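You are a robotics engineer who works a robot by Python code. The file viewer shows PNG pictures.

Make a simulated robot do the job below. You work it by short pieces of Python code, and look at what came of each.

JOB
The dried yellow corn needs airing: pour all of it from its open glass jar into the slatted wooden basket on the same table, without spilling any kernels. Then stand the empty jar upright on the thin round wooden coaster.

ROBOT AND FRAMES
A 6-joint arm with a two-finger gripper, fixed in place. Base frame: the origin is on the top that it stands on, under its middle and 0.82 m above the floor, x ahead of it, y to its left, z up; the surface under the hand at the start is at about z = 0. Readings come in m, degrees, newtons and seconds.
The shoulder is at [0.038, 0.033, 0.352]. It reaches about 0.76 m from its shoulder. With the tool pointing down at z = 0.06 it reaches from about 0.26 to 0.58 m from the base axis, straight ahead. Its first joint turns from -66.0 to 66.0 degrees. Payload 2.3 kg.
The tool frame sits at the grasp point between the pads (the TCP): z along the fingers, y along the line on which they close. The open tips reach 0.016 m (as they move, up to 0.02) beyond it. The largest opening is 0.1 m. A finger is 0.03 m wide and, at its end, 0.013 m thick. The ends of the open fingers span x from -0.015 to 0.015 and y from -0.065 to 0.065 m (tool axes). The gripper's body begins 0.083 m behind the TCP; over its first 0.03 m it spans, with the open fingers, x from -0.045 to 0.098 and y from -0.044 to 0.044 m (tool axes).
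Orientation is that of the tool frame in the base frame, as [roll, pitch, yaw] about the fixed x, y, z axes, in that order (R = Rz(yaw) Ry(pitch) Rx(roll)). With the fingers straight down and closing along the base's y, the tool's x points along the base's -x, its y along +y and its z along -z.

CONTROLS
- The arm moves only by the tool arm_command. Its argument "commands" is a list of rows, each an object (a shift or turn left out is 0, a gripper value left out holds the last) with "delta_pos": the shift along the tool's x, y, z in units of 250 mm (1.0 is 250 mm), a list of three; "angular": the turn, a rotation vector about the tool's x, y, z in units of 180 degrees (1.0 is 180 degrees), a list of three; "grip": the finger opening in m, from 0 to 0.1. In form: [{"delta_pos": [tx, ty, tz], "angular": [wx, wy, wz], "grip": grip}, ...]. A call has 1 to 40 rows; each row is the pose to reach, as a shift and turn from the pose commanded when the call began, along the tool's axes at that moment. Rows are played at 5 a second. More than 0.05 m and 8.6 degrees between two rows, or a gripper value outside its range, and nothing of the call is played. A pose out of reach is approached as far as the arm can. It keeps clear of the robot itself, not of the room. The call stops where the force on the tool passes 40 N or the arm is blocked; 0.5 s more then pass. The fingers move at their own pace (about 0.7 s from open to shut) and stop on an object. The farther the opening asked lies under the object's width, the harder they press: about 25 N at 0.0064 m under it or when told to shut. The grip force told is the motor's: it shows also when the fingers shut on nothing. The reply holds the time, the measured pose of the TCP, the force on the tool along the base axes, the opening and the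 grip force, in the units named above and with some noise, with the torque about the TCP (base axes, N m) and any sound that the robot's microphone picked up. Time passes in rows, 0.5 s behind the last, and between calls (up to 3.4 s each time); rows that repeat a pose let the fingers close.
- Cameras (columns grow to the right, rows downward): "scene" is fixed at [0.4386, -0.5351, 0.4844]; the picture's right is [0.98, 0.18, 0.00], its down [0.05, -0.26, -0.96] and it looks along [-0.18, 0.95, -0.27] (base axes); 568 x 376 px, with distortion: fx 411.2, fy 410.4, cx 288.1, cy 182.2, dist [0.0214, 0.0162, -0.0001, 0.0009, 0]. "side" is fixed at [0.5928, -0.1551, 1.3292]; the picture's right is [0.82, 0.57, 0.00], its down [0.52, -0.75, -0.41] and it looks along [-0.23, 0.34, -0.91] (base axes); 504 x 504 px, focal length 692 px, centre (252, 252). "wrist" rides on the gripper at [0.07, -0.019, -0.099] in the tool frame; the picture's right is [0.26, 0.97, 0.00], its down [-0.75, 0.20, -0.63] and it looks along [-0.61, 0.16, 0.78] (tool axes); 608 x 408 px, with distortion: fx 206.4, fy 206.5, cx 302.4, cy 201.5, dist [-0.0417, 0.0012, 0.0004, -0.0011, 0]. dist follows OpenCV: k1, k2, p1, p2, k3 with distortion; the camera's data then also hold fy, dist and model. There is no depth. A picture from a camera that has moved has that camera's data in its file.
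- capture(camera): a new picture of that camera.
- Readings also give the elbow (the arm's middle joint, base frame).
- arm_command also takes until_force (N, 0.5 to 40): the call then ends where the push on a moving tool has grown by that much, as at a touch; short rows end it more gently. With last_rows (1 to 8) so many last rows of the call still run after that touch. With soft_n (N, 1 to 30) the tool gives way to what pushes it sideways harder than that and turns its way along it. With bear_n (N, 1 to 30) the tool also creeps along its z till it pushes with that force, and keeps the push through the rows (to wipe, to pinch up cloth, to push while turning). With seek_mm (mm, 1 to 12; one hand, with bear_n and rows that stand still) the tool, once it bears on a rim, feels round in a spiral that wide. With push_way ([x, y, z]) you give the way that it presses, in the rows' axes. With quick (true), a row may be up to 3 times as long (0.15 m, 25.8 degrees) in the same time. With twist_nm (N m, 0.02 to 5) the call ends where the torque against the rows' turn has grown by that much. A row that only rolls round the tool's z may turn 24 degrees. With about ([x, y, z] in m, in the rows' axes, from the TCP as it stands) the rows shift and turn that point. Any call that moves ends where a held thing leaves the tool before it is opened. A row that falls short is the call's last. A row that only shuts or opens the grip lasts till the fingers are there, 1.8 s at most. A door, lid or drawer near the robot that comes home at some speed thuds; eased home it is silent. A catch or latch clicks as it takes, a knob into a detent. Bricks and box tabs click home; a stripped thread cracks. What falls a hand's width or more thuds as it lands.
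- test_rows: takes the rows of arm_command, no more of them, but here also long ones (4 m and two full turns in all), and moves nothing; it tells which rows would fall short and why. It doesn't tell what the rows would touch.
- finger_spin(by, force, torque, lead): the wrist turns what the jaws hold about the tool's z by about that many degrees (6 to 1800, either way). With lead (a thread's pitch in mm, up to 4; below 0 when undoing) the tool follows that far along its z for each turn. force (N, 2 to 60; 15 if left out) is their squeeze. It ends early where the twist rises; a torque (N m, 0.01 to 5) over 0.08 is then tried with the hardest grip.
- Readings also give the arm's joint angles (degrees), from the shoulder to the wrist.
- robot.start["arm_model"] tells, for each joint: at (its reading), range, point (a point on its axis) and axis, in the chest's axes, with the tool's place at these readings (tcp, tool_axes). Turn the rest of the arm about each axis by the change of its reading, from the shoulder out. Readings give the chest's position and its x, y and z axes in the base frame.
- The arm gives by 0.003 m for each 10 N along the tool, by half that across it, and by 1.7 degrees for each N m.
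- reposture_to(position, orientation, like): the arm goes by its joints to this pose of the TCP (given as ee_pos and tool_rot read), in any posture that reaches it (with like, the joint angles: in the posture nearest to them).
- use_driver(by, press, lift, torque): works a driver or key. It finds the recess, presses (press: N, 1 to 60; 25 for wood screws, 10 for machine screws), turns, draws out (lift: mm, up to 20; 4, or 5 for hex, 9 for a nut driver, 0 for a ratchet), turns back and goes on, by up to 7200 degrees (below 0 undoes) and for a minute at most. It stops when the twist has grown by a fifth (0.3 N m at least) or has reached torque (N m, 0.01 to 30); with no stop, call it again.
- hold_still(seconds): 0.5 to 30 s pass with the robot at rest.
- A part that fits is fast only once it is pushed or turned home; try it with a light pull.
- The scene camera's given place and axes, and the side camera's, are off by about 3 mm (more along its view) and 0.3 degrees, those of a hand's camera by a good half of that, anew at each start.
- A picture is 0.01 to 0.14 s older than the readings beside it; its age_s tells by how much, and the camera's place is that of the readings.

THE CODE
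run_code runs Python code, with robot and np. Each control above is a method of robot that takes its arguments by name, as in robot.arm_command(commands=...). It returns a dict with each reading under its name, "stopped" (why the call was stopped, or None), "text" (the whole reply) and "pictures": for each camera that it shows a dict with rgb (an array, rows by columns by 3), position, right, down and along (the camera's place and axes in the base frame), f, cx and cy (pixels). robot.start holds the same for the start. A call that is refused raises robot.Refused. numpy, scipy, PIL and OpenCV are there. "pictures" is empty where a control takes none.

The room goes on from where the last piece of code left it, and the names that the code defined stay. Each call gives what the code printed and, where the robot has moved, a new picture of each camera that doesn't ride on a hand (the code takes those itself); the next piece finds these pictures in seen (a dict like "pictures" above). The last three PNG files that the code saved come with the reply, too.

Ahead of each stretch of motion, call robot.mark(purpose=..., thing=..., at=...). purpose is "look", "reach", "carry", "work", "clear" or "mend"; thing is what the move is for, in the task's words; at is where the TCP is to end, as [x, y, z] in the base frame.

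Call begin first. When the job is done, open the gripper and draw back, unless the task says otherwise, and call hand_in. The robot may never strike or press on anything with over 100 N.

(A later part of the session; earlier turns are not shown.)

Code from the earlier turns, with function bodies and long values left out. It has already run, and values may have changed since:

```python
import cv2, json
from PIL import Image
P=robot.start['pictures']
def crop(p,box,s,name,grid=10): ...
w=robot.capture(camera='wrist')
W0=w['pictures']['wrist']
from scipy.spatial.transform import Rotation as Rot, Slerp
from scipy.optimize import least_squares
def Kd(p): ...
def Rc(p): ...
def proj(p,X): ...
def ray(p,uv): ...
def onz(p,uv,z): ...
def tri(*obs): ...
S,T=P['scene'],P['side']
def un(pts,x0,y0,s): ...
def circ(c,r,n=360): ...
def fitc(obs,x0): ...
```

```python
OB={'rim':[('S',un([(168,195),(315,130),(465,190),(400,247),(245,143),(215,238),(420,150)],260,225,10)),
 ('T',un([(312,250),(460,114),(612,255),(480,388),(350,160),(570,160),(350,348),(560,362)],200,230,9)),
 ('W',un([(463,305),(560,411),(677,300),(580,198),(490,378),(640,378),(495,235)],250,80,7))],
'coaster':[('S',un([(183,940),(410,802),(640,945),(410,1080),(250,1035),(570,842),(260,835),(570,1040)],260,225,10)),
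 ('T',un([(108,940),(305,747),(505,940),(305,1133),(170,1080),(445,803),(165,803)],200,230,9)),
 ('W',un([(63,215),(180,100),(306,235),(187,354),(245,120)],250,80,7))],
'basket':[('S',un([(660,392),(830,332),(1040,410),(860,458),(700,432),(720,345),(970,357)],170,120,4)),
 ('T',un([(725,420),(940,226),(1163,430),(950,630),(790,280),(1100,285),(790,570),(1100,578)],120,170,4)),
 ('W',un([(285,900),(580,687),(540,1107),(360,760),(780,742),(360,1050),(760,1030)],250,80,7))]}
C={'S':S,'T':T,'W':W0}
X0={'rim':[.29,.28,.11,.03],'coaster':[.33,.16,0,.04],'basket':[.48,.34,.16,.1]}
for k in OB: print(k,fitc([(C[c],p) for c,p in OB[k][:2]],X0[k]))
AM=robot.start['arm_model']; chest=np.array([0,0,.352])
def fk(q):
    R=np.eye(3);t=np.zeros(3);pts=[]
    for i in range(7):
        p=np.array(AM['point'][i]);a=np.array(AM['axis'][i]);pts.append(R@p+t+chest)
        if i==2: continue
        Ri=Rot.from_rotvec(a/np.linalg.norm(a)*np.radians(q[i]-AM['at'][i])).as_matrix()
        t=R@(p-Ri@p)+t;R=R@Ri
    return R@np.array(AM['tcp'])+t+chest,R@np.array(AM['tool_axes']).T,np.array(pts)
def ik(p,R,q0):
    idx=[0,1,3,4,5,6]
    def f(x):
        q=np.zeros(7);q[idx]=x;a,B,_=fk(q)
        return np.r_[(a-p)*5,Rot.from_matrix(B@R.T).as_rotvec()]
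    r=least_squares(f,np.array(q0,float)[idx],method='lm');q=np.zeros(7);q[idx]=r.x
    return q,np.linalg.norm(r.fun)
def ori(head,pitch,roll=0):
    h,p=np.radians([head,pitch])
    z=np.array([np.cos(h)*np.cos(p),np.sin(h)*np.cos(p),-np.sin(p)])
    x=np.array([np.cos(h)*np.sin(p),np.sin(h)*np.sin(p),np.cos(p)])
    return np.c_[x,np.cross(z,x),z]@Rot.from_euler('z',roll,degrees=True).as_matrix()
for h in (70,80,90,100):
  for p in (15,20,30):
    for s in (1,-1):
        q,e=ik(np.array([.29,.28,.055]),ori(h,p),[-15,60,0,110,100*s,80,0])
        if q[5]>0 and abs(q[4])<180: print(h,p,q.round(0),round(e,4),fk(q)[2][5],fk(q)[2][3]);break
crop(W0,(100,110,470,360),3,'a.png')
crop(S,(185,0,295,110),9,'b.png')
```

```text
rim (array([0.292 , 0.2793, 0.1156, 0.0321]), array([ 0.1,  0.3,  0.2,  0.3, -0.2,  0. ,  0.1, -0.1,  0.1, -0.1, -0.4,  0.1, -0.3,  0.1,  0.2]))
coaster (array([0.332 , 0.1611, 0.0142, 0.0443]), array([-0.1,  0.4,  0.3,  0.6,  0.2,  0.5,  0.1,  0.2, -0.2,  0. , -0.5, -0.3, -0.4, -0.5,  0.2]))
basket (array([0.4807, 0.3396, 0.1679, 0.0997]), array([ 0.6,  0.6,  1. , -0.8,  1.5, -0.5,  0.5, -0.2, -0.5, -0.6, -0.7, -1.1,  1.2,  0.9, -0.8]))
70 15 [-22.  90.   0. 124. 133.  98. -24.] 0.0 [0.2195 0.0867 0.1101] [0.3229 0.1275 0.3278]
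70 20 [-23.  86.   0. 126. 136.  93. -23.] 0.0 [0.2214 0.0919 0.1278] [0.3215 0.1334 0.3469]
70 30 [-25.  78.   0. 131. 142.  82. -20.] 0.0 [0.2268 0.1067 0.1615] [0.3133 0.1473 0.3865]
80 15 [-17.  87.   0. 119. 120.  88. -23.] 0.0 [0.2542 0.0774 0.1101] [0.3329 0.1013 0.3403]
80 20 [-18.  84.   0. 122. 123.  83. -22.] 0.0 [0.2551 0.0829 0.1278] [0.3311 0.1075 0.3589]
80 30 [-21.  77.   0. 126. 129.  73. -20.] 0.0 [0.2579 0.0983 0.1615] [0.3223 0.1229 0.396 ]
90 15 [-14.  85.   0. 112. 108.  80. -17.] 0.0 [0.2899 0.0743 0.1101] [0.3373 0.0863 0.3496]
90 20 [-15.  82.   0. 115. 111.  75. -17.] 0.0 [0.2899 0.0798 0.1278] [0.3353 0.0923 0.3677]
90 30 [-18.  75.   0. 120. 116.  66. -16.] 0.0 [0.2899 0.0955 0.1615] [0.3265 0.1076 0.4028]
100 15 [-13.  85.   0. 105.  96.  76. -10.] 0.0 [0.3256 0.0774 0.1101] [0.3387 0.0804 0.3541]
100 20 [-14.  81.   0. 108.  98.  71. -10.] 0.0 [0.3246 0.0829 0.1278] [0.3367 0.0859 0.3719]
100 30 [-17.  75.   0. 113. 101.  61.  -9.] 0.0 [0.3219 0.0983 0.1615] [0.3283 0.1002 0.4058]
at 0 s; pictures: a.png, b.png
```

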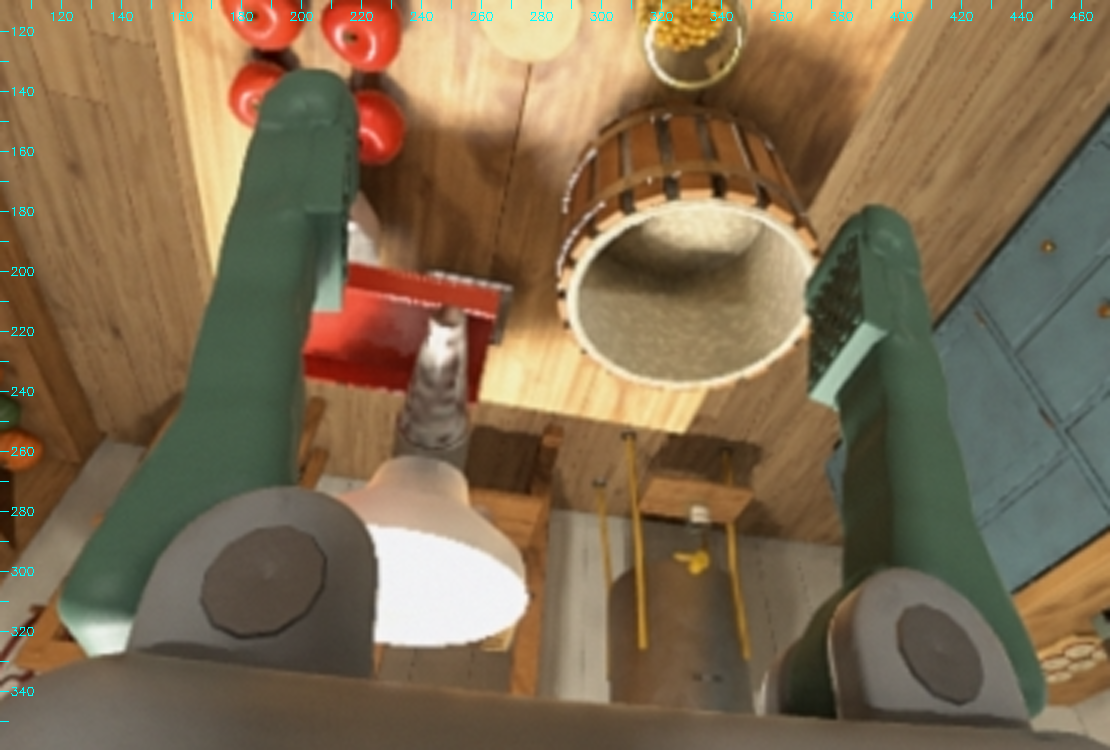

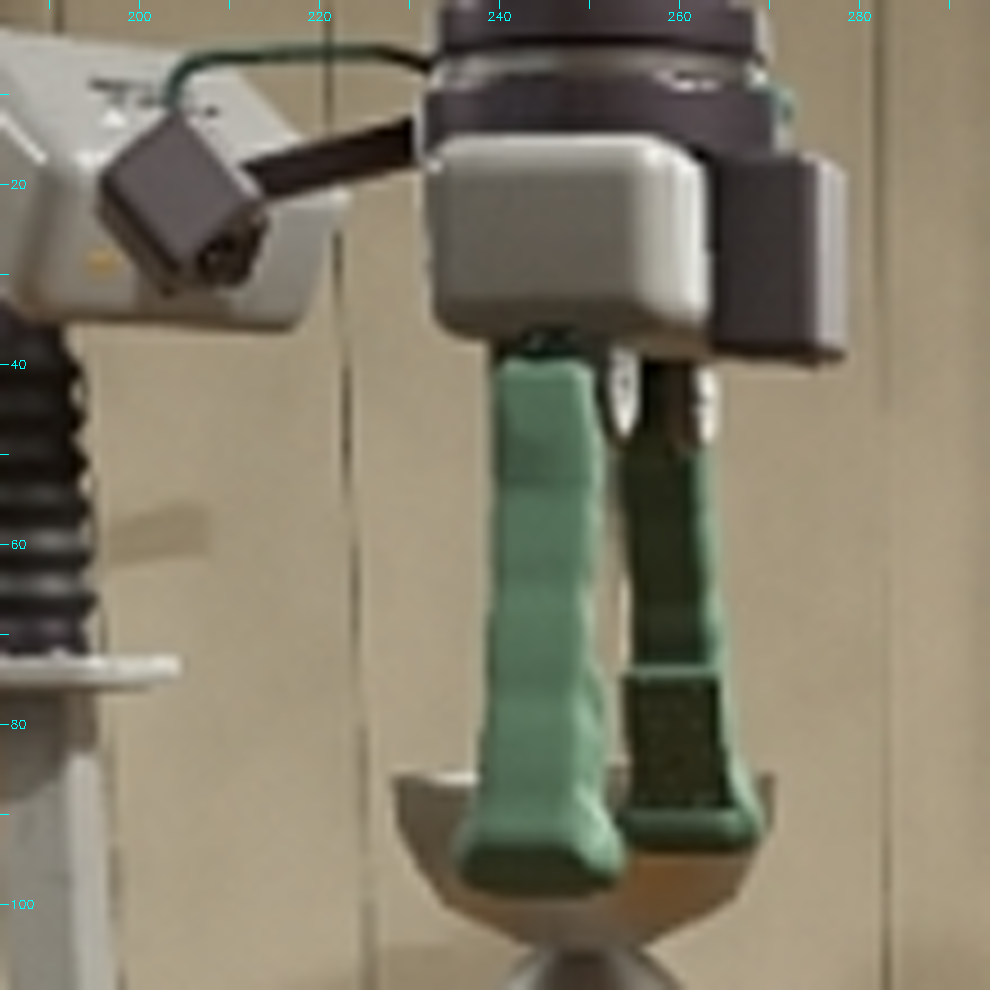

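```python
def pose(r): return np.array(r['ee_pos']),Rot.from_euler('xyz',r['tool_rot'],degrees=True).as_matrix()
p0,R0=pose(robot.start)
def toolx(uv,x):
    o,v=ray(W0,uv);o=R0.T@(o-p0);v=R0.T@v;return o+v*(x-o[0])/v[0]
for n,uv,x in [('R rear top',(868,320),.009),('R front top',(860,225),.009),('R rear low',(810,390),-.009),('R front low',(806,290),-.009),('R pivot',(940,660),.013),('L pivot',(263,585),.013),('L rear top',(348,208),.009),('L front top',(356,120),.009),('L rear low',(342,308),-.009),('Rtip',(880,205),.012),('Ltip',(315,70),.012)]:
    print(n,toolx(un([uv],100,110,3)[0],x))
# obstacles
def seg(P_,a,b):
    a,b=np.array(a),np.array(b);t=np.clip((P_-a)@(b-a)/((b-a)@(b-a)),0,1);return np.linalg.norm(P_-a-t[:,None]*(b-a),axis=1)
def box(P_,lo,hi): return np.linalg.norm(np.maximum(0,np.maximum(np.array(lo)-P_,P_-np.array(hi))),axis=1)
def cyl(P_,c,r,z0,z1,ri=None):
    d=np.linalg.norm(P_[:,:2]-np.array(c),axis=1);dr=np.maximum(0,d-r)
    if ri: dr=np.maximum(dr,ri-d)
    return np.hypot(dr,np.maximum(0,np.maximum(z0-P_[:,2],P_[:,2]-z1)))
BK=np.array([.480,.340]);JAR=np.array([.290,.280])
OBS={'lever':lambda P_:seg(P_,[.132,.16,.07],[.132,.307,.35])-.016,
'cracker':lambda P_:np.minimum(box(P_,[.08,.13,0],[.177,.45,.03]),box(P_,[.1,.14,0],[.16,.24,.09])),
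'basket':lambda P_:cyl(P_,BK,.114,0,.168,.095),
'hopper':lambda P_:cyl(P_,[.69,.152],.107,.2,.335),
'chute':lambda P_:box(P_,[.505,.02,.0],[.7,.195,.225]),
'apples':lambda P_:box(P_,[.335,-.09,0],[.505,.078,.08]),
'base':lambda P_:box(P_,[-.12,-.11,0],[.11,.11,.22]),
'table':lambda P_:P_[:,2]-.008}
def grid(lo,hi,n=5): return np.stack(np.meshgrid(*[np.linspace(a,b,n) for a,b in zip(lo,hi)]),-1).reshape(-1,3)
HAND=np.r_[grid([-.015,.04,-.083],[.015,.065,.02]),grid([-.015,-.065,-.083],[.015,-.04,.02]),grid([-.045,-.046,-.125],[.035,.046,-.083]),grid([.035,-.044,-.13],[.1,0,-.088])]
def clear(q,extra=None,obs=None):
    p,R,J=fk(q);H=(HAND if extra is None else np.r_[HAND,extra])@R.T+p
    L=np.r_[np.linspace(J[1],J[3],8),np.linspace(J[4],J[5],8),np.linspace(J[5],p-.13*R[:,2],5)]
    return {k:min(f(H).min(),f(L).min()-.042) if k!='base' else min(f(H).min(),f(L[6:]).min()-.042) for k,f in (obs or OBS).items()}
def check(path,q,extra=None,obs=None,every=3):
    worst={}
    for i,(p,R) in enumerate(path):
        q2,e=ik(p,R,q);c=clear(q2,extra,obs)
        for k in c: worst[k]=min(worst.get(k,(9,0)),(round(float(c[k]),3),i))
        if i%every==0 or i==len(path)-1: print(i,p.round(3),q2.round(0),'dq %.1f e %.3f'%(abs(q2-q).max(),e),min(c,key=c.get),round(min(c.values()),3))
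        q=q2
    print(worst);return q
def rows(path,cur,grip=None):
    pc,Rc_=cur;out=[]
    for i,(p,R) in enumerate(path):
        r={'delta_pos':(Rc_.T@(p-pc)/.25).tolist(),'angular':(Rot.from_matrix(Rc_.T@R).as_rotvec()/np.pi).tolist()}
        if grip is not None: r['grip']=float(grip[i] if hasattr(grip,'__len__') else grip)
        out.append(r)
    return out
def steps(path,cur):
    a=[cur]+path
    return max(np.linalg.norm(a[i+1][0]-a[i][0]) for i in range(len(path))),max(np.degrees(Rot.from_matrix(a[i][1].T@a[i+1][1]).magnitude()) for i in range(len(path)))
def bez(c,t):
    c=[np.array(x,float) for x in c]
    while len(c)>1:c=[a*(1-t)+b*t for a,b in zip(c,c[1:])]
    return c[0]
ss=lambda t:(lambda u:u*u*(3-2*u))(np.clip(t,0,1))
def sl(A,B,t): return A@Rot.from_rotvec(Rot.from_matrix(A.T@B).as_rotvec()*t).as_matrix()
RG=ori(85,20);G=np.r_[JAR,.062];PRE=G-.085*RG[:,2]
N=26
path1=[(bez([p0,[.32,.17,.40],[.285,.18,.2],PRE],ss(t)),sl(R0,RG,ss(t/.85))) for t in np.arange(1,N+1)/N]
O2=dict(OBS,jar=lambda P_:cyl(P_,JAR,.04,0,.118))
qpre=check(path1,np.array(robot.start['joint angles']),obs=O2,every=2);print(steps(path1,(p0,R0)))
print(robot.test_rows(commands=rows(path1+[(G,RG)],(p0,R0)))['text'])
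for h in (50,60,70,80):
  for pit in (0,10):
    for ro in (60,155):
        R=ori(h,pit,ro);left=np.array([-np.sin(np.radians(h)),np.cos(np.radians(h))])
        q,e=ik(np.r_[BK+left*(.06 if ro<100 else .02),.27],R,qpre+np.array([0,0,0,0,0,0,ro]));c=clear(q);print(h,pit,ro,q.round(0),round(e,3),min(c,key=c.get),round(min(c.values()),3))
```

```text
R rear top [ 0.009   0.0457 -0.0173]
R front top [0.009  0.0561 0.017 ]
R rear low [-0.009   0.0425 -0.0195]
R front low [-0.009   0.0503  0.0129]
R pivot [ 0.013   0.0309 -0.0758]
L pivot [ 0.013  -0.0338 -0.0756]
L rear top [ 0.009  -0.0454 -0.0167]
L front top [ 0.009  -0.0529  0.0112]
L rear low [-0.009  -0.0451 -0.0208]
Rtip [0.012  0.0619 0.0233]
Ltip [ 0.012  -0.0644  0.0219]
0 [0.235 0.201 0.444] [-40.  -2.   0.  97.   1.  85.  40.] dq 0.5 e 0.000 lever 0.107
2 [0.243 0.198 0.439] [-36.  -1.   0.  97.   4.  84.  40.] dq 2.2 e 0.000 lever 0.115
4 [0.256 0.193 0.427] [-30.   0.   0.  98.  10.  82.  39.] dq 3.4 e 0.000 lever 0.128
6 [0.27  0.188 0.407] [-23.   3.   0. 102.  19.  79.  38.] dq 4.4 e 0.000 lever 0.144
8 [0.281 0.184 0.377] [-16.   6.   0. 109.  29.  73.  36.] dq 5.3 e 0.000 lever 0.153
10 [0.288 0.182 0.338] [-10.  12.   0. 117.  41.  66.  30.] dq 6.5 e 0.000 lever 0.133
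12 [0.292 0.181 0.292] [ -5.  20.   0. 126.  56.  61.  19.] dq 7.9 e 0.000 lever 0.109
14 [0.291 0.183 0.244] [ -2.  32.   0. 133.  73.  59.   4.] dq 8.6 e 0.000 lever 0.087
16 [0.289 0.187 0.197] [  0.  46.   0. 136.  88.  62. -10.] dq 7.3 e 0.000 basket 0.072
18 [0.286 0.191 0.157] [  1.  59.   0. 136.  97.  68. -20.] dq 6.4 e 0.000 jar 0.05
20 [0.284 0.195 0.125] [  1.  69.   0. 133. 101.  73. -24.] dq 4.3 e 0.000 jar 0.036
22 [0.283 0.198 0.103] [  0.  74.   0. 130. 103.  74. -25.] dq 2.0 e 0.000 apples 0.023
24 [0.283 0.2   0.092] [ -0.  76.   0. 129. 103.  74. -26.] dq 0.9 e 0.000 apples 0.018
25 [0.283 0.2   0.091] [ -0.  77.   0. 128. 103.  74. -26.] dq 0.3 e 0.000 apples 0.018
{'lever': (0.067, 23), 'cracker': (0.054, 24), 'basket': (0.064, 24), 'hopper': (0.213, 12), 'chute': (0.145, 15), 'apples': (0.018, 24), 'base': (0.102, 21), 'table': (0.062, 25), 'jar': (0.029, 23)}
(np.float64(0.02425793765975892), np.float64(7.639477111409977))
every row is in reach
50 0 60 [-36.  54.   0. 118. 166.  82.  62.] 0.0 basket 0.038
50 0 155 [-30.  54.   0. 115. 160.  80. 159.] 0.0 basket 0.011
50 10 60 [-36.  47.   0. 119. 165.  66.  64.] 0.0 basket 0.052
50 10 155 [-30.  48.   0. 116. 158.  64. 161.] 0.0 basket 0.028
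60 0 60 [-30.  54.   0. 117. 150.  82.  65.] 0.0 basket 0.038
60 0 155 [-25.  55.   0. 111. 144.  79. 163.] 0.0 basket 0.011
60 10 60 [-30.  47.   0. 118. 148.  67.  68.] 0.0 basket 0.052
60 10 155 [-25.  49.   0. 112. 141.  65. 167.] 0.0 basket 0.028
70 0 60 [-25.  55.   0. 113. 134.  81.  69.] 0.0 basket 0.038
70 0 155 [-21.  57.   0. 105. 129.  78. 169.] 0.0 chute 0.011
70 10 60 [-25.  48.   0. 114. 131.  68.  74.] 0.0 basket 0.052
70 10 155 [-21.  51.   0. 106. 125.  65. 174.] 0.0 chute 0.011
80 0 60 [-20.  56.   0. 106. 119.  81.  75.] 0.0 basket 0.038
80 0 155 [-18.  60.   0.  96. 115.  79. 177.] 0.0 chute 0.006
80 10 60 [-21.  50.   0. 108. 115.  70.  80.] 0.0 basket 0.052
80 10 155 [-18.  54.   0.  97. 110.  68. 183.] 0.0 chute 0.0
at 0 s; pictures: scene, side
```

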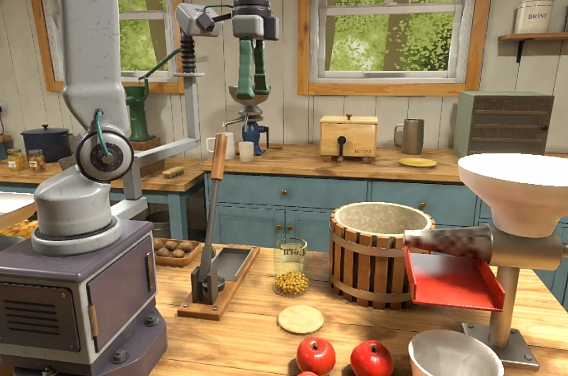

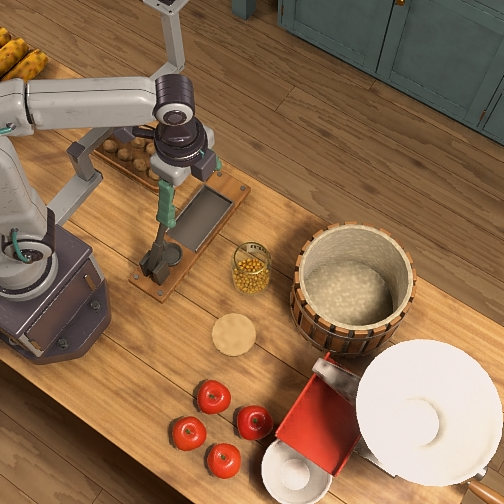

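```python
RG=ori(80,20);G=np.r_[JAR,.057];PRE=G-.08*RG[:,2]
N=26
path1=[(bez([p0,[.32,.17,.40],[.272,.17,.16],PRE],ss(t)),sl(R0,RG,ss(t/.85))) for t in np.arange(1,N+1)/N]
qpre=check(path1,np.array(robot.start['joint angles']),obs=O2,every=5);print(steps(path1,(p0,R0)))
assert min(clear(qpre,obs=O2).values())>.02
cur=(p0,R0)
def go(path,grip=None,**kw):
    global cur,last
    last=robot.arm_command(commands=rows(path,cur,grip),**kw)
    cur=path[-1] if not last['stopped'] else pose(last)
    print(last['text']);p,R=pose(last)
    print('err',p-path[-1][0],np.degrees(Rot.from_matrix(R@path[-1][1].T).as_rotvec()))
    return last
robot.mark(purpose='reach',thing='glass jar of corn',at=G.tolist())
go(path1,.1)
W1=robot.capture(camera='wrist')['pictures']['wrist']
crop(W1,(0,0,608,408),2,'a.png',20)
```

```text
0 [0.235 0.201 0.444] [-40.  -2.   0.  97.   1.  85.  40.] dq 0.5 e 0.000 lever 0.107
5 [0.262 0.19  0.416] [-27.   1.   0. 101.  14.  80.  39.] dq 4.0 e 0.000 lever 0.136
10 [0.284 0.179 0.326] [ -9.  11.   0. 121.  44.  62.  28.] dq 7.4 e 0.000 lever 0.126
15 [0.283 0.182 0.2  ] [  0.  43.   0. 140.  90.  60. -14.] dq 8.6 e 0.000 lever 0.07
20 [0.277 0.197 0.111] [  0.  74.   0. 136. 108.  77. -31.] dq 3.9 e 0.000 jar 0.032
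25 [0.277 0.206 0.084] [ -2.  80.   0. 132. 111.  79. -31.] dq 0.2 e 0.000 jar 0.025
{'lever': (0.055, 24), 'cracker': (0.04, 24), 'basket': (0.068, 24), 'hopper': (0.221, 11), 'chute': (0.149, 25), 'apples': (0.033, 23), 'base': (0.09, 20), 'table': (0.055, 25), 'jar': (0.025, 24)}
(np.float64(0.025999587629600633), np.float64(7.8872459510742114))
time_s: 5.5
ee_pos: [0.2764, 0.2046, 0.0843]
tool_rot: [179.7, -70.1, 80.2]
contact_force: [1.1, 0.0, -0.4]
wrist_torque: [0.0, -0.01, -0.01]
finger_gap: 0.0999
grip_force: 0.0
joint angles: [-2.1, 80.2, 0.0, 131.3, 110.8, 79.3, -31.4]
elbow: [0.3476, 0.0141, 0.3766]
joints allow a turn about the tool's z of: [200.0, -140.0]
chest position: [-0.0001, -0.0014, 0.3518]
chest axes: [[1.0, 0.0, 0.0], [0.0, 1.0, 0.0], [0.0, 0.0, 1.0]]
err [-0.0005 -0.0014 -0.0001] [ 0.0809 -0.118  -0.082 ]
at 6 s; pictures: scene, side, a.png
```

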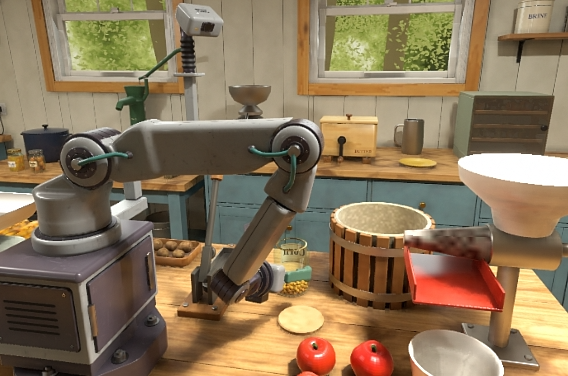

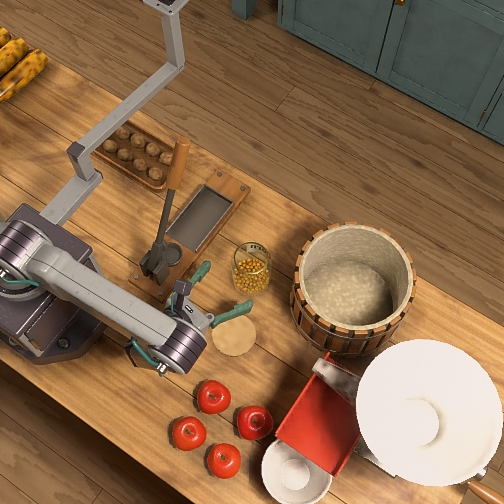

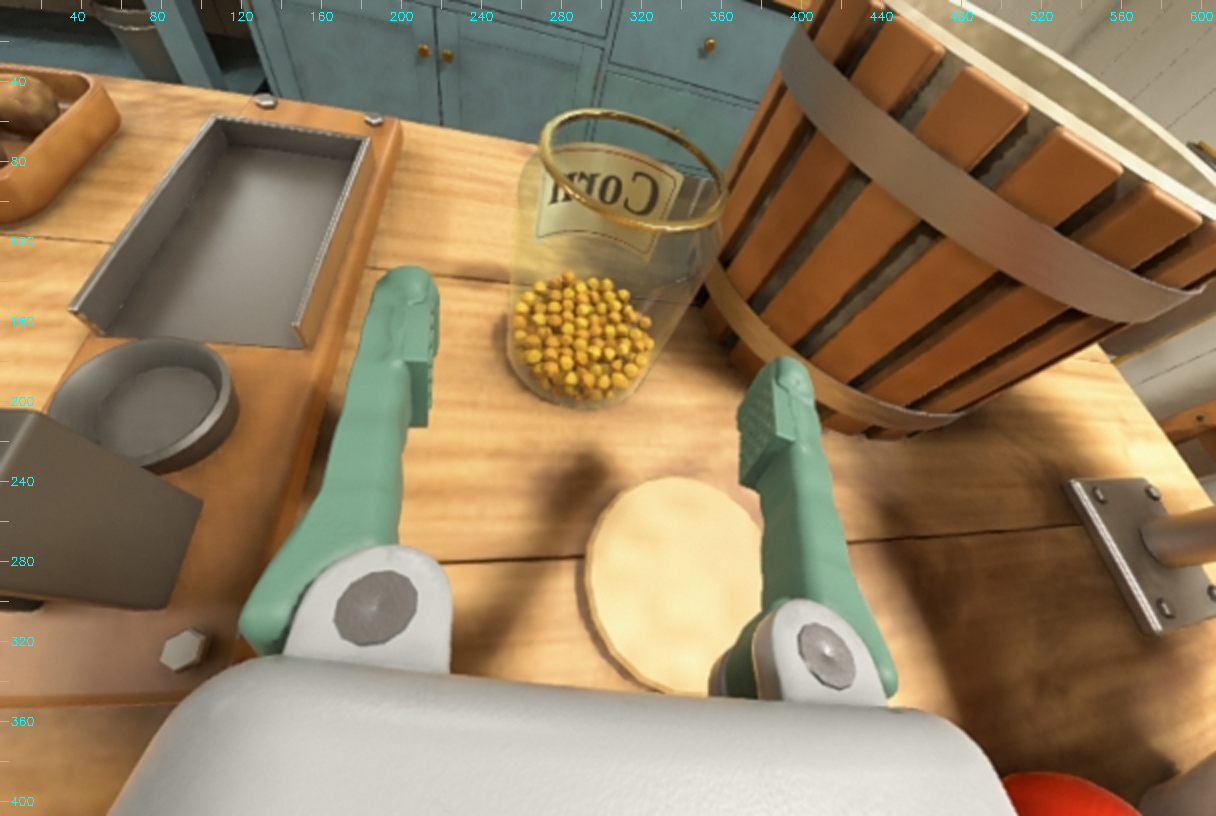

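```python
crop(W1,(240,40,380,215),6,'a.png');crop(W1,(280,225,400,355),7,'b.png')
rimW=un([(546,145),(560,122),(600,114),(660,130),(705,163),(723,198),(710,219),(670,227),(610,212),(565,182)],0,0,2)
coW=un([(587,570),(597,525),(625,492),(670,477),(720,490),(755,520),(594,618),(620,660),(655,686)],0,0,2)
print(fitc([(W1,rimW),(W0,OB['rim'][2][1])],X0['rim']))
print(fitc([(W1,rimW)]+[(C[c],p) for c,p in OB['rim']],X0['rim']))
print(fitc([(W1,coW),(W0,OB['coaster'][2][1])],X0['coaster']))
print(fitc([(W1,coW)]+[(C[c],p) for c,p in OB['coaster']],X0['coaster']))
```

```text
(array([0.2863, 0.2764, 0.1107, 0.0312]), array([-0.2,  0.4,  0.4, -0.2, -1. ,  0.1,  0.3,  0. , -0.2, -0.4,  0.4,  0.2,  0.2,  0.1,  0. ,  0. ,  0.1]))
(array([0.2878, 0.2801, 0.109 , 0.0321]), array([ 0.3,  0.2, -0.1, -0.8, -1.7, -0.6,  0.1,  0.4,  0.4,  0.3, -0.4,  2.8,  2.6, -1.6,  1.8, -3.5,  2.9, -1.6,  0.2,  1.5,  0. , -1. ,  0.9, -0.8,  1.4,
        1.5, -0.9, -1.6,  0.7,  0.1, -1.8,  1.4]))
(array([0.3235, 0.1584, 0.0171, 0.0424]), array([ 0.1,  0.2, -0.4, -0.6, -0.1,  0.7,  0.5, -0.1, -0.6,  0.2,  0.4, -0.2,  0.1,  0.4]))
(array([0.3274, 0.1594, 0.0116, 0.0443]), array([ 0.9,  0.6, -0.6, -1.5, -1.5, -0.9,  1.5,  0.9,  0.1, -2.5,  1.9,  2.8, -0.8, -2.4,  2.9,  0.4,  0.4, -2.6, -0.1,  1.9,  0.1, -1.7,  1.1, -1.5,  0.1,
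        0.9, -1.1, -1.3,  0.5]))
at 6 s; pictures: a.png, b.png
```

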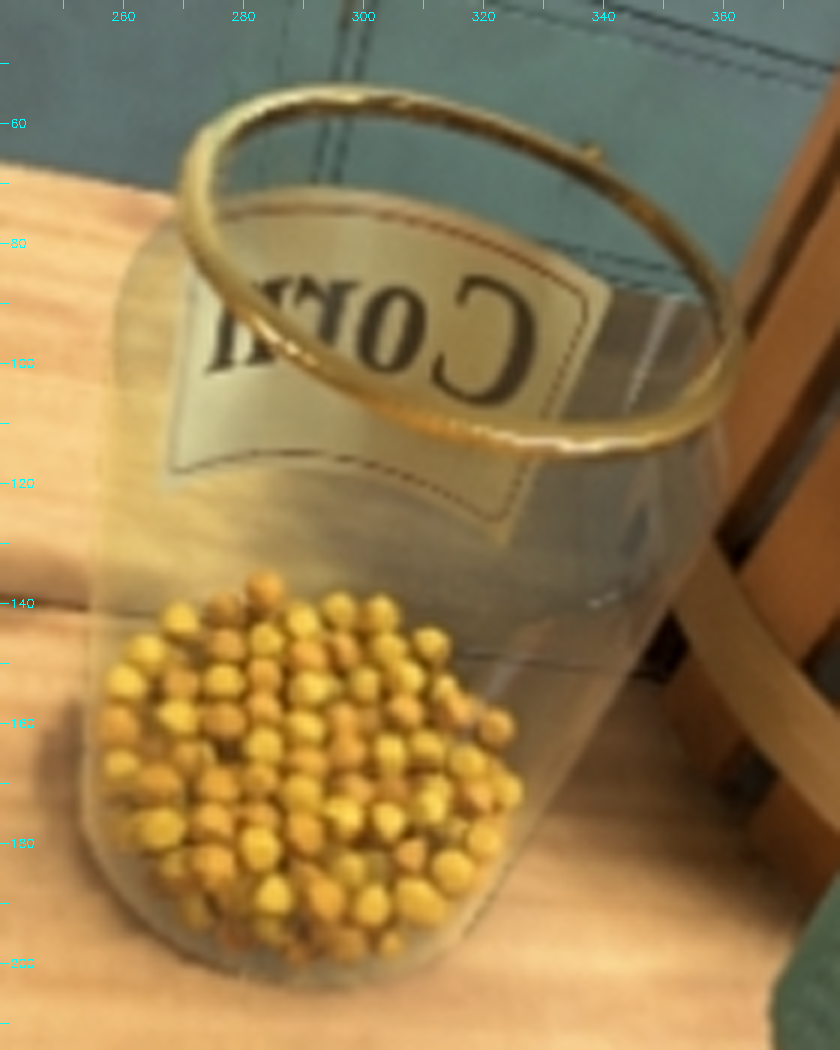

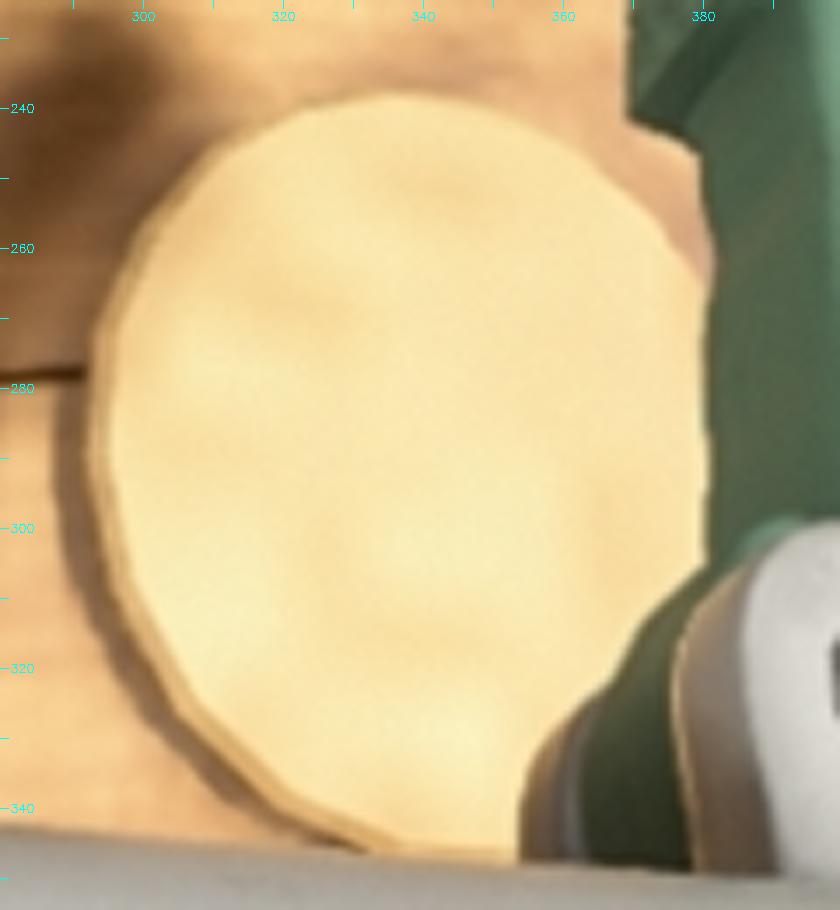

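```python
C['V']=W1
OB['rim']=OB['rim'][:3]+[('V',un([(194,200),(230,128),(340,97),(480,120),(600,178),(700,275),(733,360),(690,420),(580,440),(420,415),(290,350),(220,275)],240,40,6))]
OB['coaster']=OB['coaster'][:3]+[('V',un([(108,430),(113,330),(160,220),(230,145),(310,105),(400,92),(490,107),(570,145),(655,215),(133,585),(195,700),(290,795),(390,835)],280,225,7))]
OB['base']=[('V',un([(100,865),(150,925),(230,972),(320,988),(400,975),(460,945)],240,40,6)),('S',un([(150,665),(220,708),(315,722),(410,705),(470,665)],260,225,10)),('T',un([(320,525),(380,575),(455,592),(540,572),(605,515)],200,230,9))]
PT=[[('S',un([(358,508)],170,120,4)[0]),('T',un([(522,70)],120,170,4)[0]),('V',un([(401,119)],0,0,2)[0])],
[('S',un([(180,750)],170,120,4)[0]),('T',un([(161,491)],120,170,4)[0]),('V',un([(180,651)],0,0,2)[0]),('W',un([(567,57)],0,0,2)[0])],
[('S',un([(336,505)],170,120,4)[0]),('T',un([(491,72)],120,170,4)[0]),('V',un([(373,119)],0,0,2)[0]),('W',un([(826,148)],0,0,2)[0])]]
def adj(p,d):
    q=dict(p);R=Rot.from_rotvec(d[3:]).as_matrix();q['position']=p['position']+d[:3]
    for k in('right','down','along'):q[k]=R@p[k]
    return q
def cres(p,pts,x):
    out=[]
    for uv in pts:
        X=onz(p,uv,x[2]); d=X[:2]-x[:2]; n=np.linalg.norm(d)
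        Y=np.r_[x[:2]+d/n*x[3],x[2]]; t=np.r_[-d[1],d[0],0]/n
        a=proj(p,Y)[0]; b=proj(p,Y+1e-4*t)[0]-a; b/=np.linalg.norm(b);e=np.array(uv)-a
        out.append(b[0]*e[1]-b[1]*e[0])
    return out
names='STWV';sig={'S':(.003,.3),'T':(.004,.3),'W':(.003,.4),'V':(.002,.3)}
def f(x):
    cs={n:adj(C[n],x[6*i:6*i+6]) for i,n in enumerate(names)};out=[]
    for i,n in enumerate(names): out+=list(x[6*i:6*i+3]/sig[n][0])+list(x[6*i+3:6*i+6]/np.radians(sig[n][1]))
    cc={'rim':x[24:28],'coaster':x[28:32],'basket':x[32:36],'base':np.r_[x[24:26],0.001,x[36]]}
    for k in cc:
        for n,pts in OB[k]: out+=list(np.array(cres(cs[n],pts,cc[k]))/.4)
    for j,o in enumerate(PT):
        for n,uv in o: out+=list((proj(cs[n],x[37+3*j:40+3*j])[0]-uv)/.6)
    return out
x0=np.r_[np.zeros(24),X0['rim'],X0['coaster'],X0['basket'],.037,np.concatenate([tri(*[(C[n],uv) for n,uv in o])[0] for o in PT])]
r=least_squares(f,x0,x_scale=.003);x=r.x;BA=x.copy()
sd=np.sqrt(np.diag(np.linalg.inv(r.jac.T@r.jac)))
print(x[:24].reshape(4,6),x[24:36].reshape(3,4),sd[24:36].reshape(3,4),x[36],x[37:].reshape(-1,3),np.std(r.fun),sep='\n')
print('V only',fitc([(W1,OB['rim'][3][1])],x[24:28])[0])
V=adj(W1,x[18:24])
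for uv in un([(110,330),(90,600),(715,530),(560,800)],240,40,6):
    o,v=ray(V,uv);n=np.r_[-v[1],v[0]]/np.linalg.norm(v[:2]);print('radius',n@(x[24:26]-o[:2]))
```

```text
[[-0.0008  0.0007 -0.0036 -0.0067  0.0066 -0.0002]
 [-0.0007 -0.0004  0.0037 -0.0036  0.0002 -0.0005]
 [-0.001   0.0004  0.0005 -0.0001 -0.004   0.0051]
 [ 0.001  -0.0004 -0.0017 -0.0053  0.0025 -0.0003]]
[[0.288  0.2786 0.1066 0.0323]
 [0.3286 0.1585 0.0065 0.044 ]
 [0.4787 0.3402 0.1575 0.1003]]
[[0.0017 0.0018 0.0007 0.0002]
 [0.0016 0.0017 0.0007 0.0002]
 [0.0018 0.0019 0.0011 0.0003]]
0.0391461875013369
[[0.1712 0.4471 0.0159]
 [0.1586 0.1418 0.0232]
 [0.158  0.4341 0.0205]]
0.9165573506349239
V only [0.2552 0.1743 0.1654 0.0079]
radius -0.039870763878390975
radius -0.04000284081426158
radius 0.04005059296136646
radius 0.04090448418894565
at 6 s; pictures: none, as the robot has not moved
```

```python
JAR=np.array([.2877,.279]);BK=np.array([.4787,.340]);CO=np.array([.3283,.1587])
G=np.r_[JAR,.055]
pa=[(PRE+(G-PRE)*ss(t),RG) for t in np.arange(1,9)/8]
robot.mark(purpose='reach',thing='glass jar of corn',at=G.tolist())
go(pa+[(G,RG)]*2,[.1]*8+[.085,.07])
W2=robot.capture(camera='wrist')['pictures']['wrist']
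crop(W2,(0,0,608,408),2,'a.png',20)
```

```text
time_s: 8.3
ee_pos: [0.2902, 0.2785, 0.0536]
tool_rot: [179.9, -70.2, 80.0]
contact_force: [-0.1, 0.3, 0.6]
mean force: [0.63, -0.25, 0.37]
wrist_torque: [0.03, 0.04, -0.03]
finger_gap: 0.0827
grip_force: 24.6
joint angles: [-17.9, 83.9, 0.0, 121.6, 123.3, 83.4, -22.6]
elbow: [0.3338, 0.1081, 0.3585]
joints allow a turn about the tool's z of: [190.0, -150.0]
chest position: [-0.0001, -0.0014, 0.3518]
chest axes: [[1.0, 0.0, 0.0], [0.0, 1.0, 0.0], [0.0, 0.0, 1.0]]
err [ 0.0025 -0.0005 -0.0014] [ 0.1911 -0.0683 -0.094 ]
at 8 s; pictures: scene, side, a.png
```

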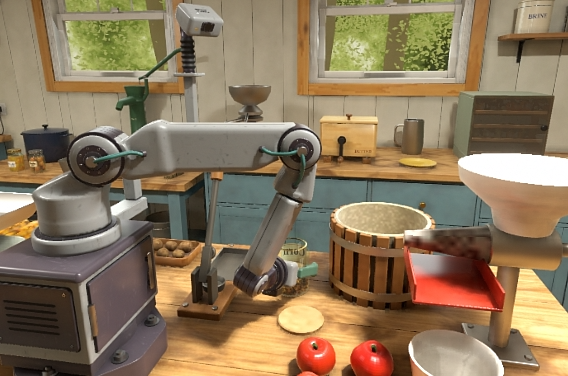

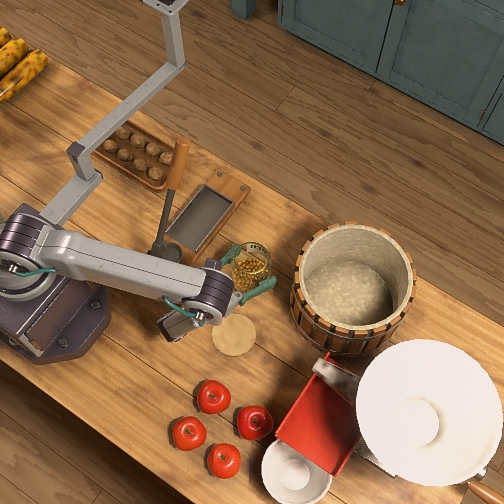

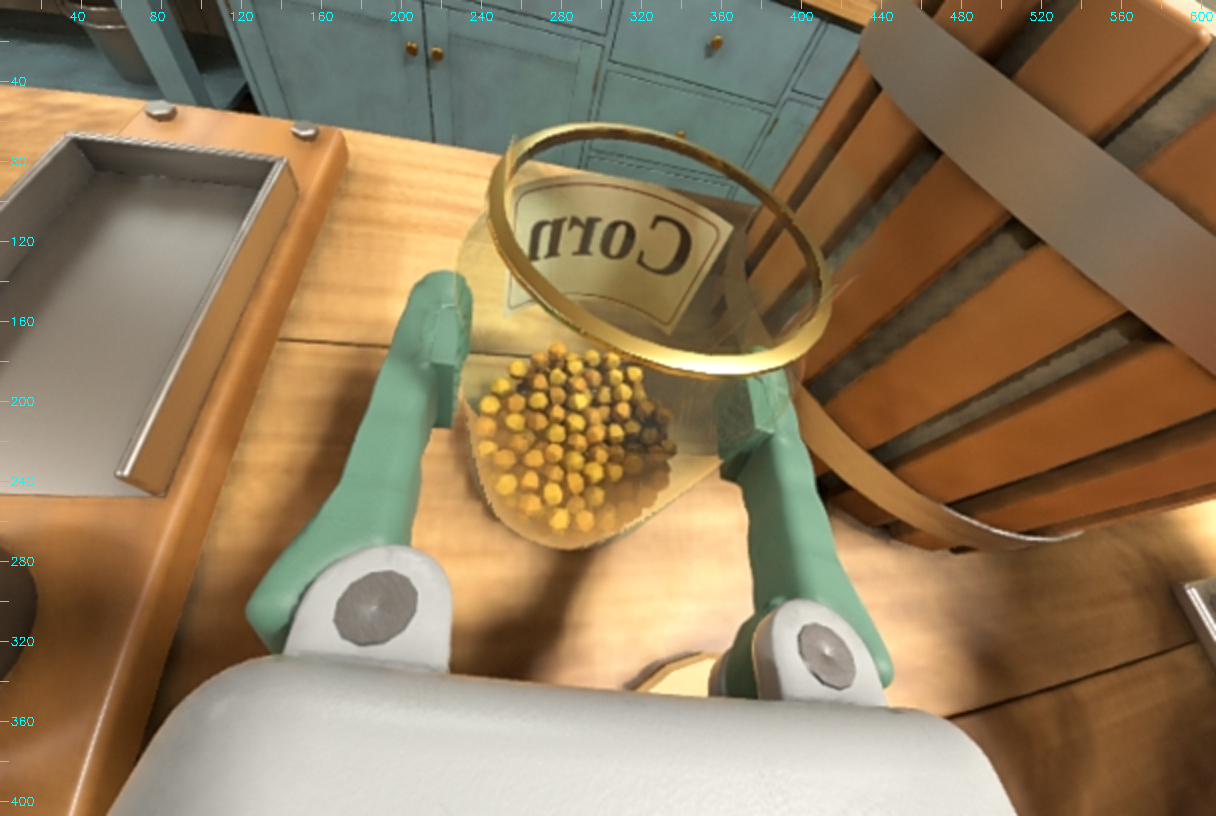

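```python
pg,Rg=pose(last);qg=np.array(last['joint angles'])
rim2=un([(497,200),(515,158),(555,135),(600,130),(660,138),(720,163),(780,210),(815,260),(823,305),(800,345),(740,365),(670,358),(600,332),(540,290),(508,245)],0,0,2)
rr=least_squares(lambda x:cres(W2,rim2,np.r_[x,.0323]),[.29,.28,.107],x_scale=.01);print(rr.x,np.round(rr.fun,1),'in tool',Rg.T@(rr.x-pg))
rimT=Rg.T@(rr.x-pg);uT=Rg.T@np.array([0,0,1.])
JP=np.concatenate([(circ(np.r_[rr.x[:2],z],r_,17)-pg)@Rg for z,r_ in[(0,.04),(.03,.04),(.06,.04),(.09,.04),(.109,.035)]])
OBS['basket']=lambda P_:cyl(P_,BK,.114,0,.160,.095)
HAND=np.r_[grid([-.015,.04,-.083],[.015,.057,.02]),grid([-.015,-.057,-.083],[.015,-.04,.02]),grid([-.045,-.046,-.125],[.035,.046,-.083]),grid([.035,-.044,-.13],[.1,0,-.088])]
H=56;fw=np.array([np.cos(np.radians(H)),np.sin(np.radians(H)),0]);lf=np.array([-fw[1],fw[0],0]);up=np.array([0,0,1.])
from scipy.interpolate import PchipInterpolator as Pch
kn=Pch([40,90,110,130,158],[[.085,.018,.25],[.066,.022,.24],[.058,.022,.24],[.045,.02,.253],[.022,.015,.277]])
def pourpose(ro):
    l,f_,z=kn(ro);return np.r_[BK,0]+l*lf+f_*fw+z*up,ori(H,3*(1-ss((ro-110)/48)),ro)
def lip(p,R):
    u=R@uT;d=-(up-u[2]*u);d/=np.linalg.norm(d);return p+R@rimT+.031*d,np.degrees(np.arccos(u[2]))
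for ro in (40,90,100,110,120,130,145,158):
    L,t=lip(*pourpose(ro));print(ro,round(t),(L[:2]-BK)@lf[:2],(L[:2]-BK)@fw[:2],L[2])
E=pourpose(40)[0];N=22
path2=[(bez([G,G+[0,0,.13],G+[0,.01,.23],E+[-.05,-.05,.01],E],ss(t)),ori(80+(H-80)*ss((t-.25)/.75),20-17*ss((t-.35)/.65),40*ss((t-.5)/.5))) for t in np.arange(1,N+1)/N]
q2=check(path2,qg,JP,every=2);print(steps(path2,cur))
rolls=[44,51,58,65,72,78,83,87]+list(np.arange(90,131,2.))+[133,136,139,142,145,148,151,154,156.5,158]
path3=[pourpose(ro) for ro in rolls];print(len(path3))
q3=check(path3,q2,JP,every=4)
print(robot.test_rows(commands=rows(path2[1::2]+path3[::2],cur))['text'])
```

```text
[0.2879 0.2792 0.1089] [-0.1 -0.1  0.2 -0.1  0.3  0.  -0.8 -0.4  0.5  0.6 -0.3 -0.7 -0.1  0.6 -0.1] in tool [ 0.0521 -0.0024 -0.0185]
40 43 0.032860065895442825 -0.008484901754719137 0.2714152848622865
90 89 0.013386481604947183 0.003454205711275096 0.21235126357078576
100 98 0.014763881088134206 0.00474545529859301 0.20360579288901642
110 108 0.016964873121845036 0.006209130655498649 0.19587285811435443
120 117 0.018633564440646143 0.007406064431490406 0.19394725974112778
130 126 0.020031220643724246 0.008658232166829908 0.19700576655470803
145 140 0.0215674902809259 0.011611676619230554 0.20400042160567758
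158 151 0.019759144325000835 0.015243162285407402 0.21443103261011276
0 [0.288 0.279 0.058] [-18.  83.   0. 123. 123.  83. -23.] dq 0.9 e 0.000 table -0.004
2 [0.288 0.279 0.081] [-18.  79.   0. 127. 123.  83. -22.] dq 2.8 e 0.000 table 0.019
4 [0.288 0.28  0.119] [-18.  71.   0. 133. 123.  82. -21.] dq 4.4 e 0.000 basket 0.024
6 [0.291 0.284 0.165] [-19.  60.   0. 138. 124.  80. -16.] dq 5.3 e 0.000 basket 0.022
8 [0.3   0.293 0.207] [-21.  50.   0. 141. 126.  77. -10.] dq 4.7 e 0.000 basket 0.029
10 [0.316 0.309 0.237] [-24.  44.   0. 140. 131.  75.  -4.] dq 2.8 e 0.000 basket 0.028
12 [0.339 0.33  0.254] [-27.  43.   0. 136. 137.  75.   4.] dq 4.2 e 0.000 basket 0.037
14 [0.365 0.353 0.258] [-30.  46.   0. 131. 145.  76.  14.] dq 5.5 e 0.000 basket 0.036
16 [0.39  0.375 0.256] [-33.  50.   0. 124. 152.  77.  26.] dq 5.7 e 0.000 basket 0.031
18 [0.408 0.392 0.252] [-36.  54.   0. 119. 157.  78.  36.] dq 4.8 e 0.000 basket 0.027
20 [0.417 0.401 0.25 ] [-37.  56.   0. 115. 160.  78.  42.] dq 2.5 e 0.000 basket 0.025
21 [0.418 0.402 0.25 ] [-37.  56.   0. 115. 161.  78.  43.] dq 0.9 e 0.000 basket 0.025
{'lever': (0.071, 1), 'cracker': (0.051, 0), 'basket': (0.022, 5), 'hopper': (0.195, 21), 'chute': (0.133, 20), 'apples': (0.051, 0), 'base': (0.101, 0), 'table': (-0.004, 0)}
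(np.float64(0.023033609944693265), np.float64(6.271691147064964))
39
0 [0.42  0.402 0.249] [-37.  56.   0. 115. 160.  78.  47.] dq 4.0 e 0.000 basket 0.024
4 [0.43  0.399 0.242] [-36.  58.   0. 112. 159.  78.  75.] dq 7.1 e 0.000 basket 0.027
8 [0.436 0.395 0.24 ] [-35.  58.   0. 111. 158.  77.  94.] dq 3.1 e 0.000 basket 0.023
12 [0.439 0.393 0.24 ] [-34.  58.   0. 111. 158.  77. 102.] dq 2.0 e 0.000 basket 0.025
16 [0.441 0.392 0.24 ] [-34.  58.   0. 111. 157.  77. 110.] dq 2.0 e 0.000 basket 0.026
20 [0.445 0.389 0.241] [-33.  58.   0. 110. 157.  77. 118.] dq 2.1 e 0.000 basket 0.027
24 [0.448 0.386 0.246] [-32.  58.   0. 110. 156.  77. 127.] dq 2.1 e 0.000 basket 0.033
28 [0.453 0.382 0.253] [-32.  57.   0. 110. 155.  77. 135.] dq 2.1 e 0.000 basket 0.032
32 [0.459 0.375 0.262] [-30.  56.   0. 110. 154.  77. 148.] dq 3.2 e 0.000 basket 0.025
36 [0.466 0.367 0.273] [-29.  55.   0. 110. 152.  77. 161.] dq 3.3 e 0.000 basket 0.023
38 [0.469 0.365 0.277] [-28.  54.   0. 110. 151.  76. 165.] dq 1.7 e 0.000 basket 0.024
{'lever': (0.113, 0), 'cracker': (0.179, 0), 'basket': (0.022, 7), 'hopper': (0.115, 29), 'chute': (0.042, 31), 'apples': (0.177, 17), 'base': (0.185, 0), 'table': (0.172, 13)}
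every row is in reach
at 8 s; pictures: scene, side
```

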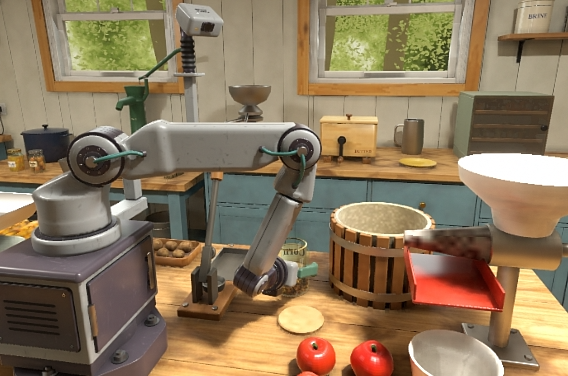

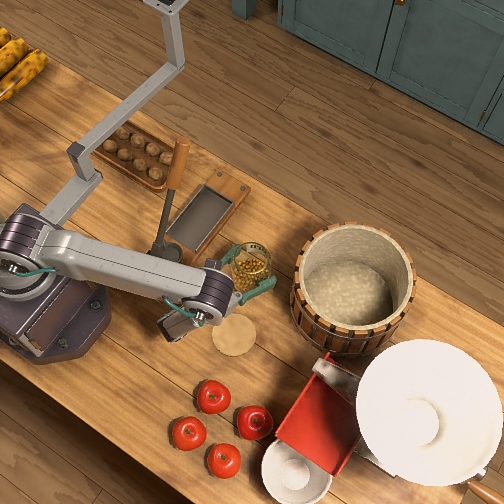

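```python
def pourpose(ro):
    l,f_,z=kn(ro);return np.r_[BK,0]+l*lf+(f_-.004)*fw+z*up,ori(61-5*ss((ro-40)/118),3*(1-ss((ro-110)/48)),ro)
E=pourpose(40)[0];N=22
path2=[(bez([G,G+[0,0,.13],G+[0,.01,.23],E+[-.05,-.05,.01],E],ss(t)),ori(80+(61-80)*ss((t-.25)/.75),20-17*ss((t-.35)/.65),40*ss((t-.5)/.5))) for t in np.arange(1,N+1)/N]
robot.mark(purpose='carry',thing='glass jar of corn to the slatted basket',at=E.tolist())
go(path2)
W3=robot.capture(camera='wrist')['pictures']['wrist']
def over(p,curves,box,s,name):
    im=crop(p,box,s,None,20)
    for c in curves:
        for u,v in proj(p,c): cv2.circle(im,(int((u-box[0]+.5)*s),int((v-box[1]+.5)*s)),1,(255,0,255),-1)
    Image.fromarray(im).save(name)
RIMT=(circ(rr.x,.0323,60)-pg)@Rg
p,R=pose(last)
over(W3,[RIMT@R.T+p,circ(np.r_[BK,.1575],.1003,120)],(0,0,608,408),2,'a.png')
```

```text
time_s: 13.1
ee_pos: [0.4168, 0.3984, 0.2492]
tool_rot: [-94.7, -50.2, -25.2]
contact_force: [-0.6, -0.7, -2.6]
wrist_torque: [-0.02, -0.02, 0.02]
finger_gap: 0.0827
grip_force: 24.8
joint angles: [-34.0, 56.3, 0.0, 113.6, 152.2, 78.0, 44.4]
elbow: [0.2578, 0.1752, 0.4927]
joints allow a turn about the tool's z of: [120.0, -210.0]
chest position: [-0.0001, -0.0014, 0.3518]
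chest axes: [[1.0, 0.0, 0.0], [0.0, 1.0, 0.0], [0.0, 0.0, 1.0]]
err [ 0.0007 -0.0007 -0.0008] [-0.1481 -0.2546  0.2012]
at 13 s; pictures: scene, side, a.png
```

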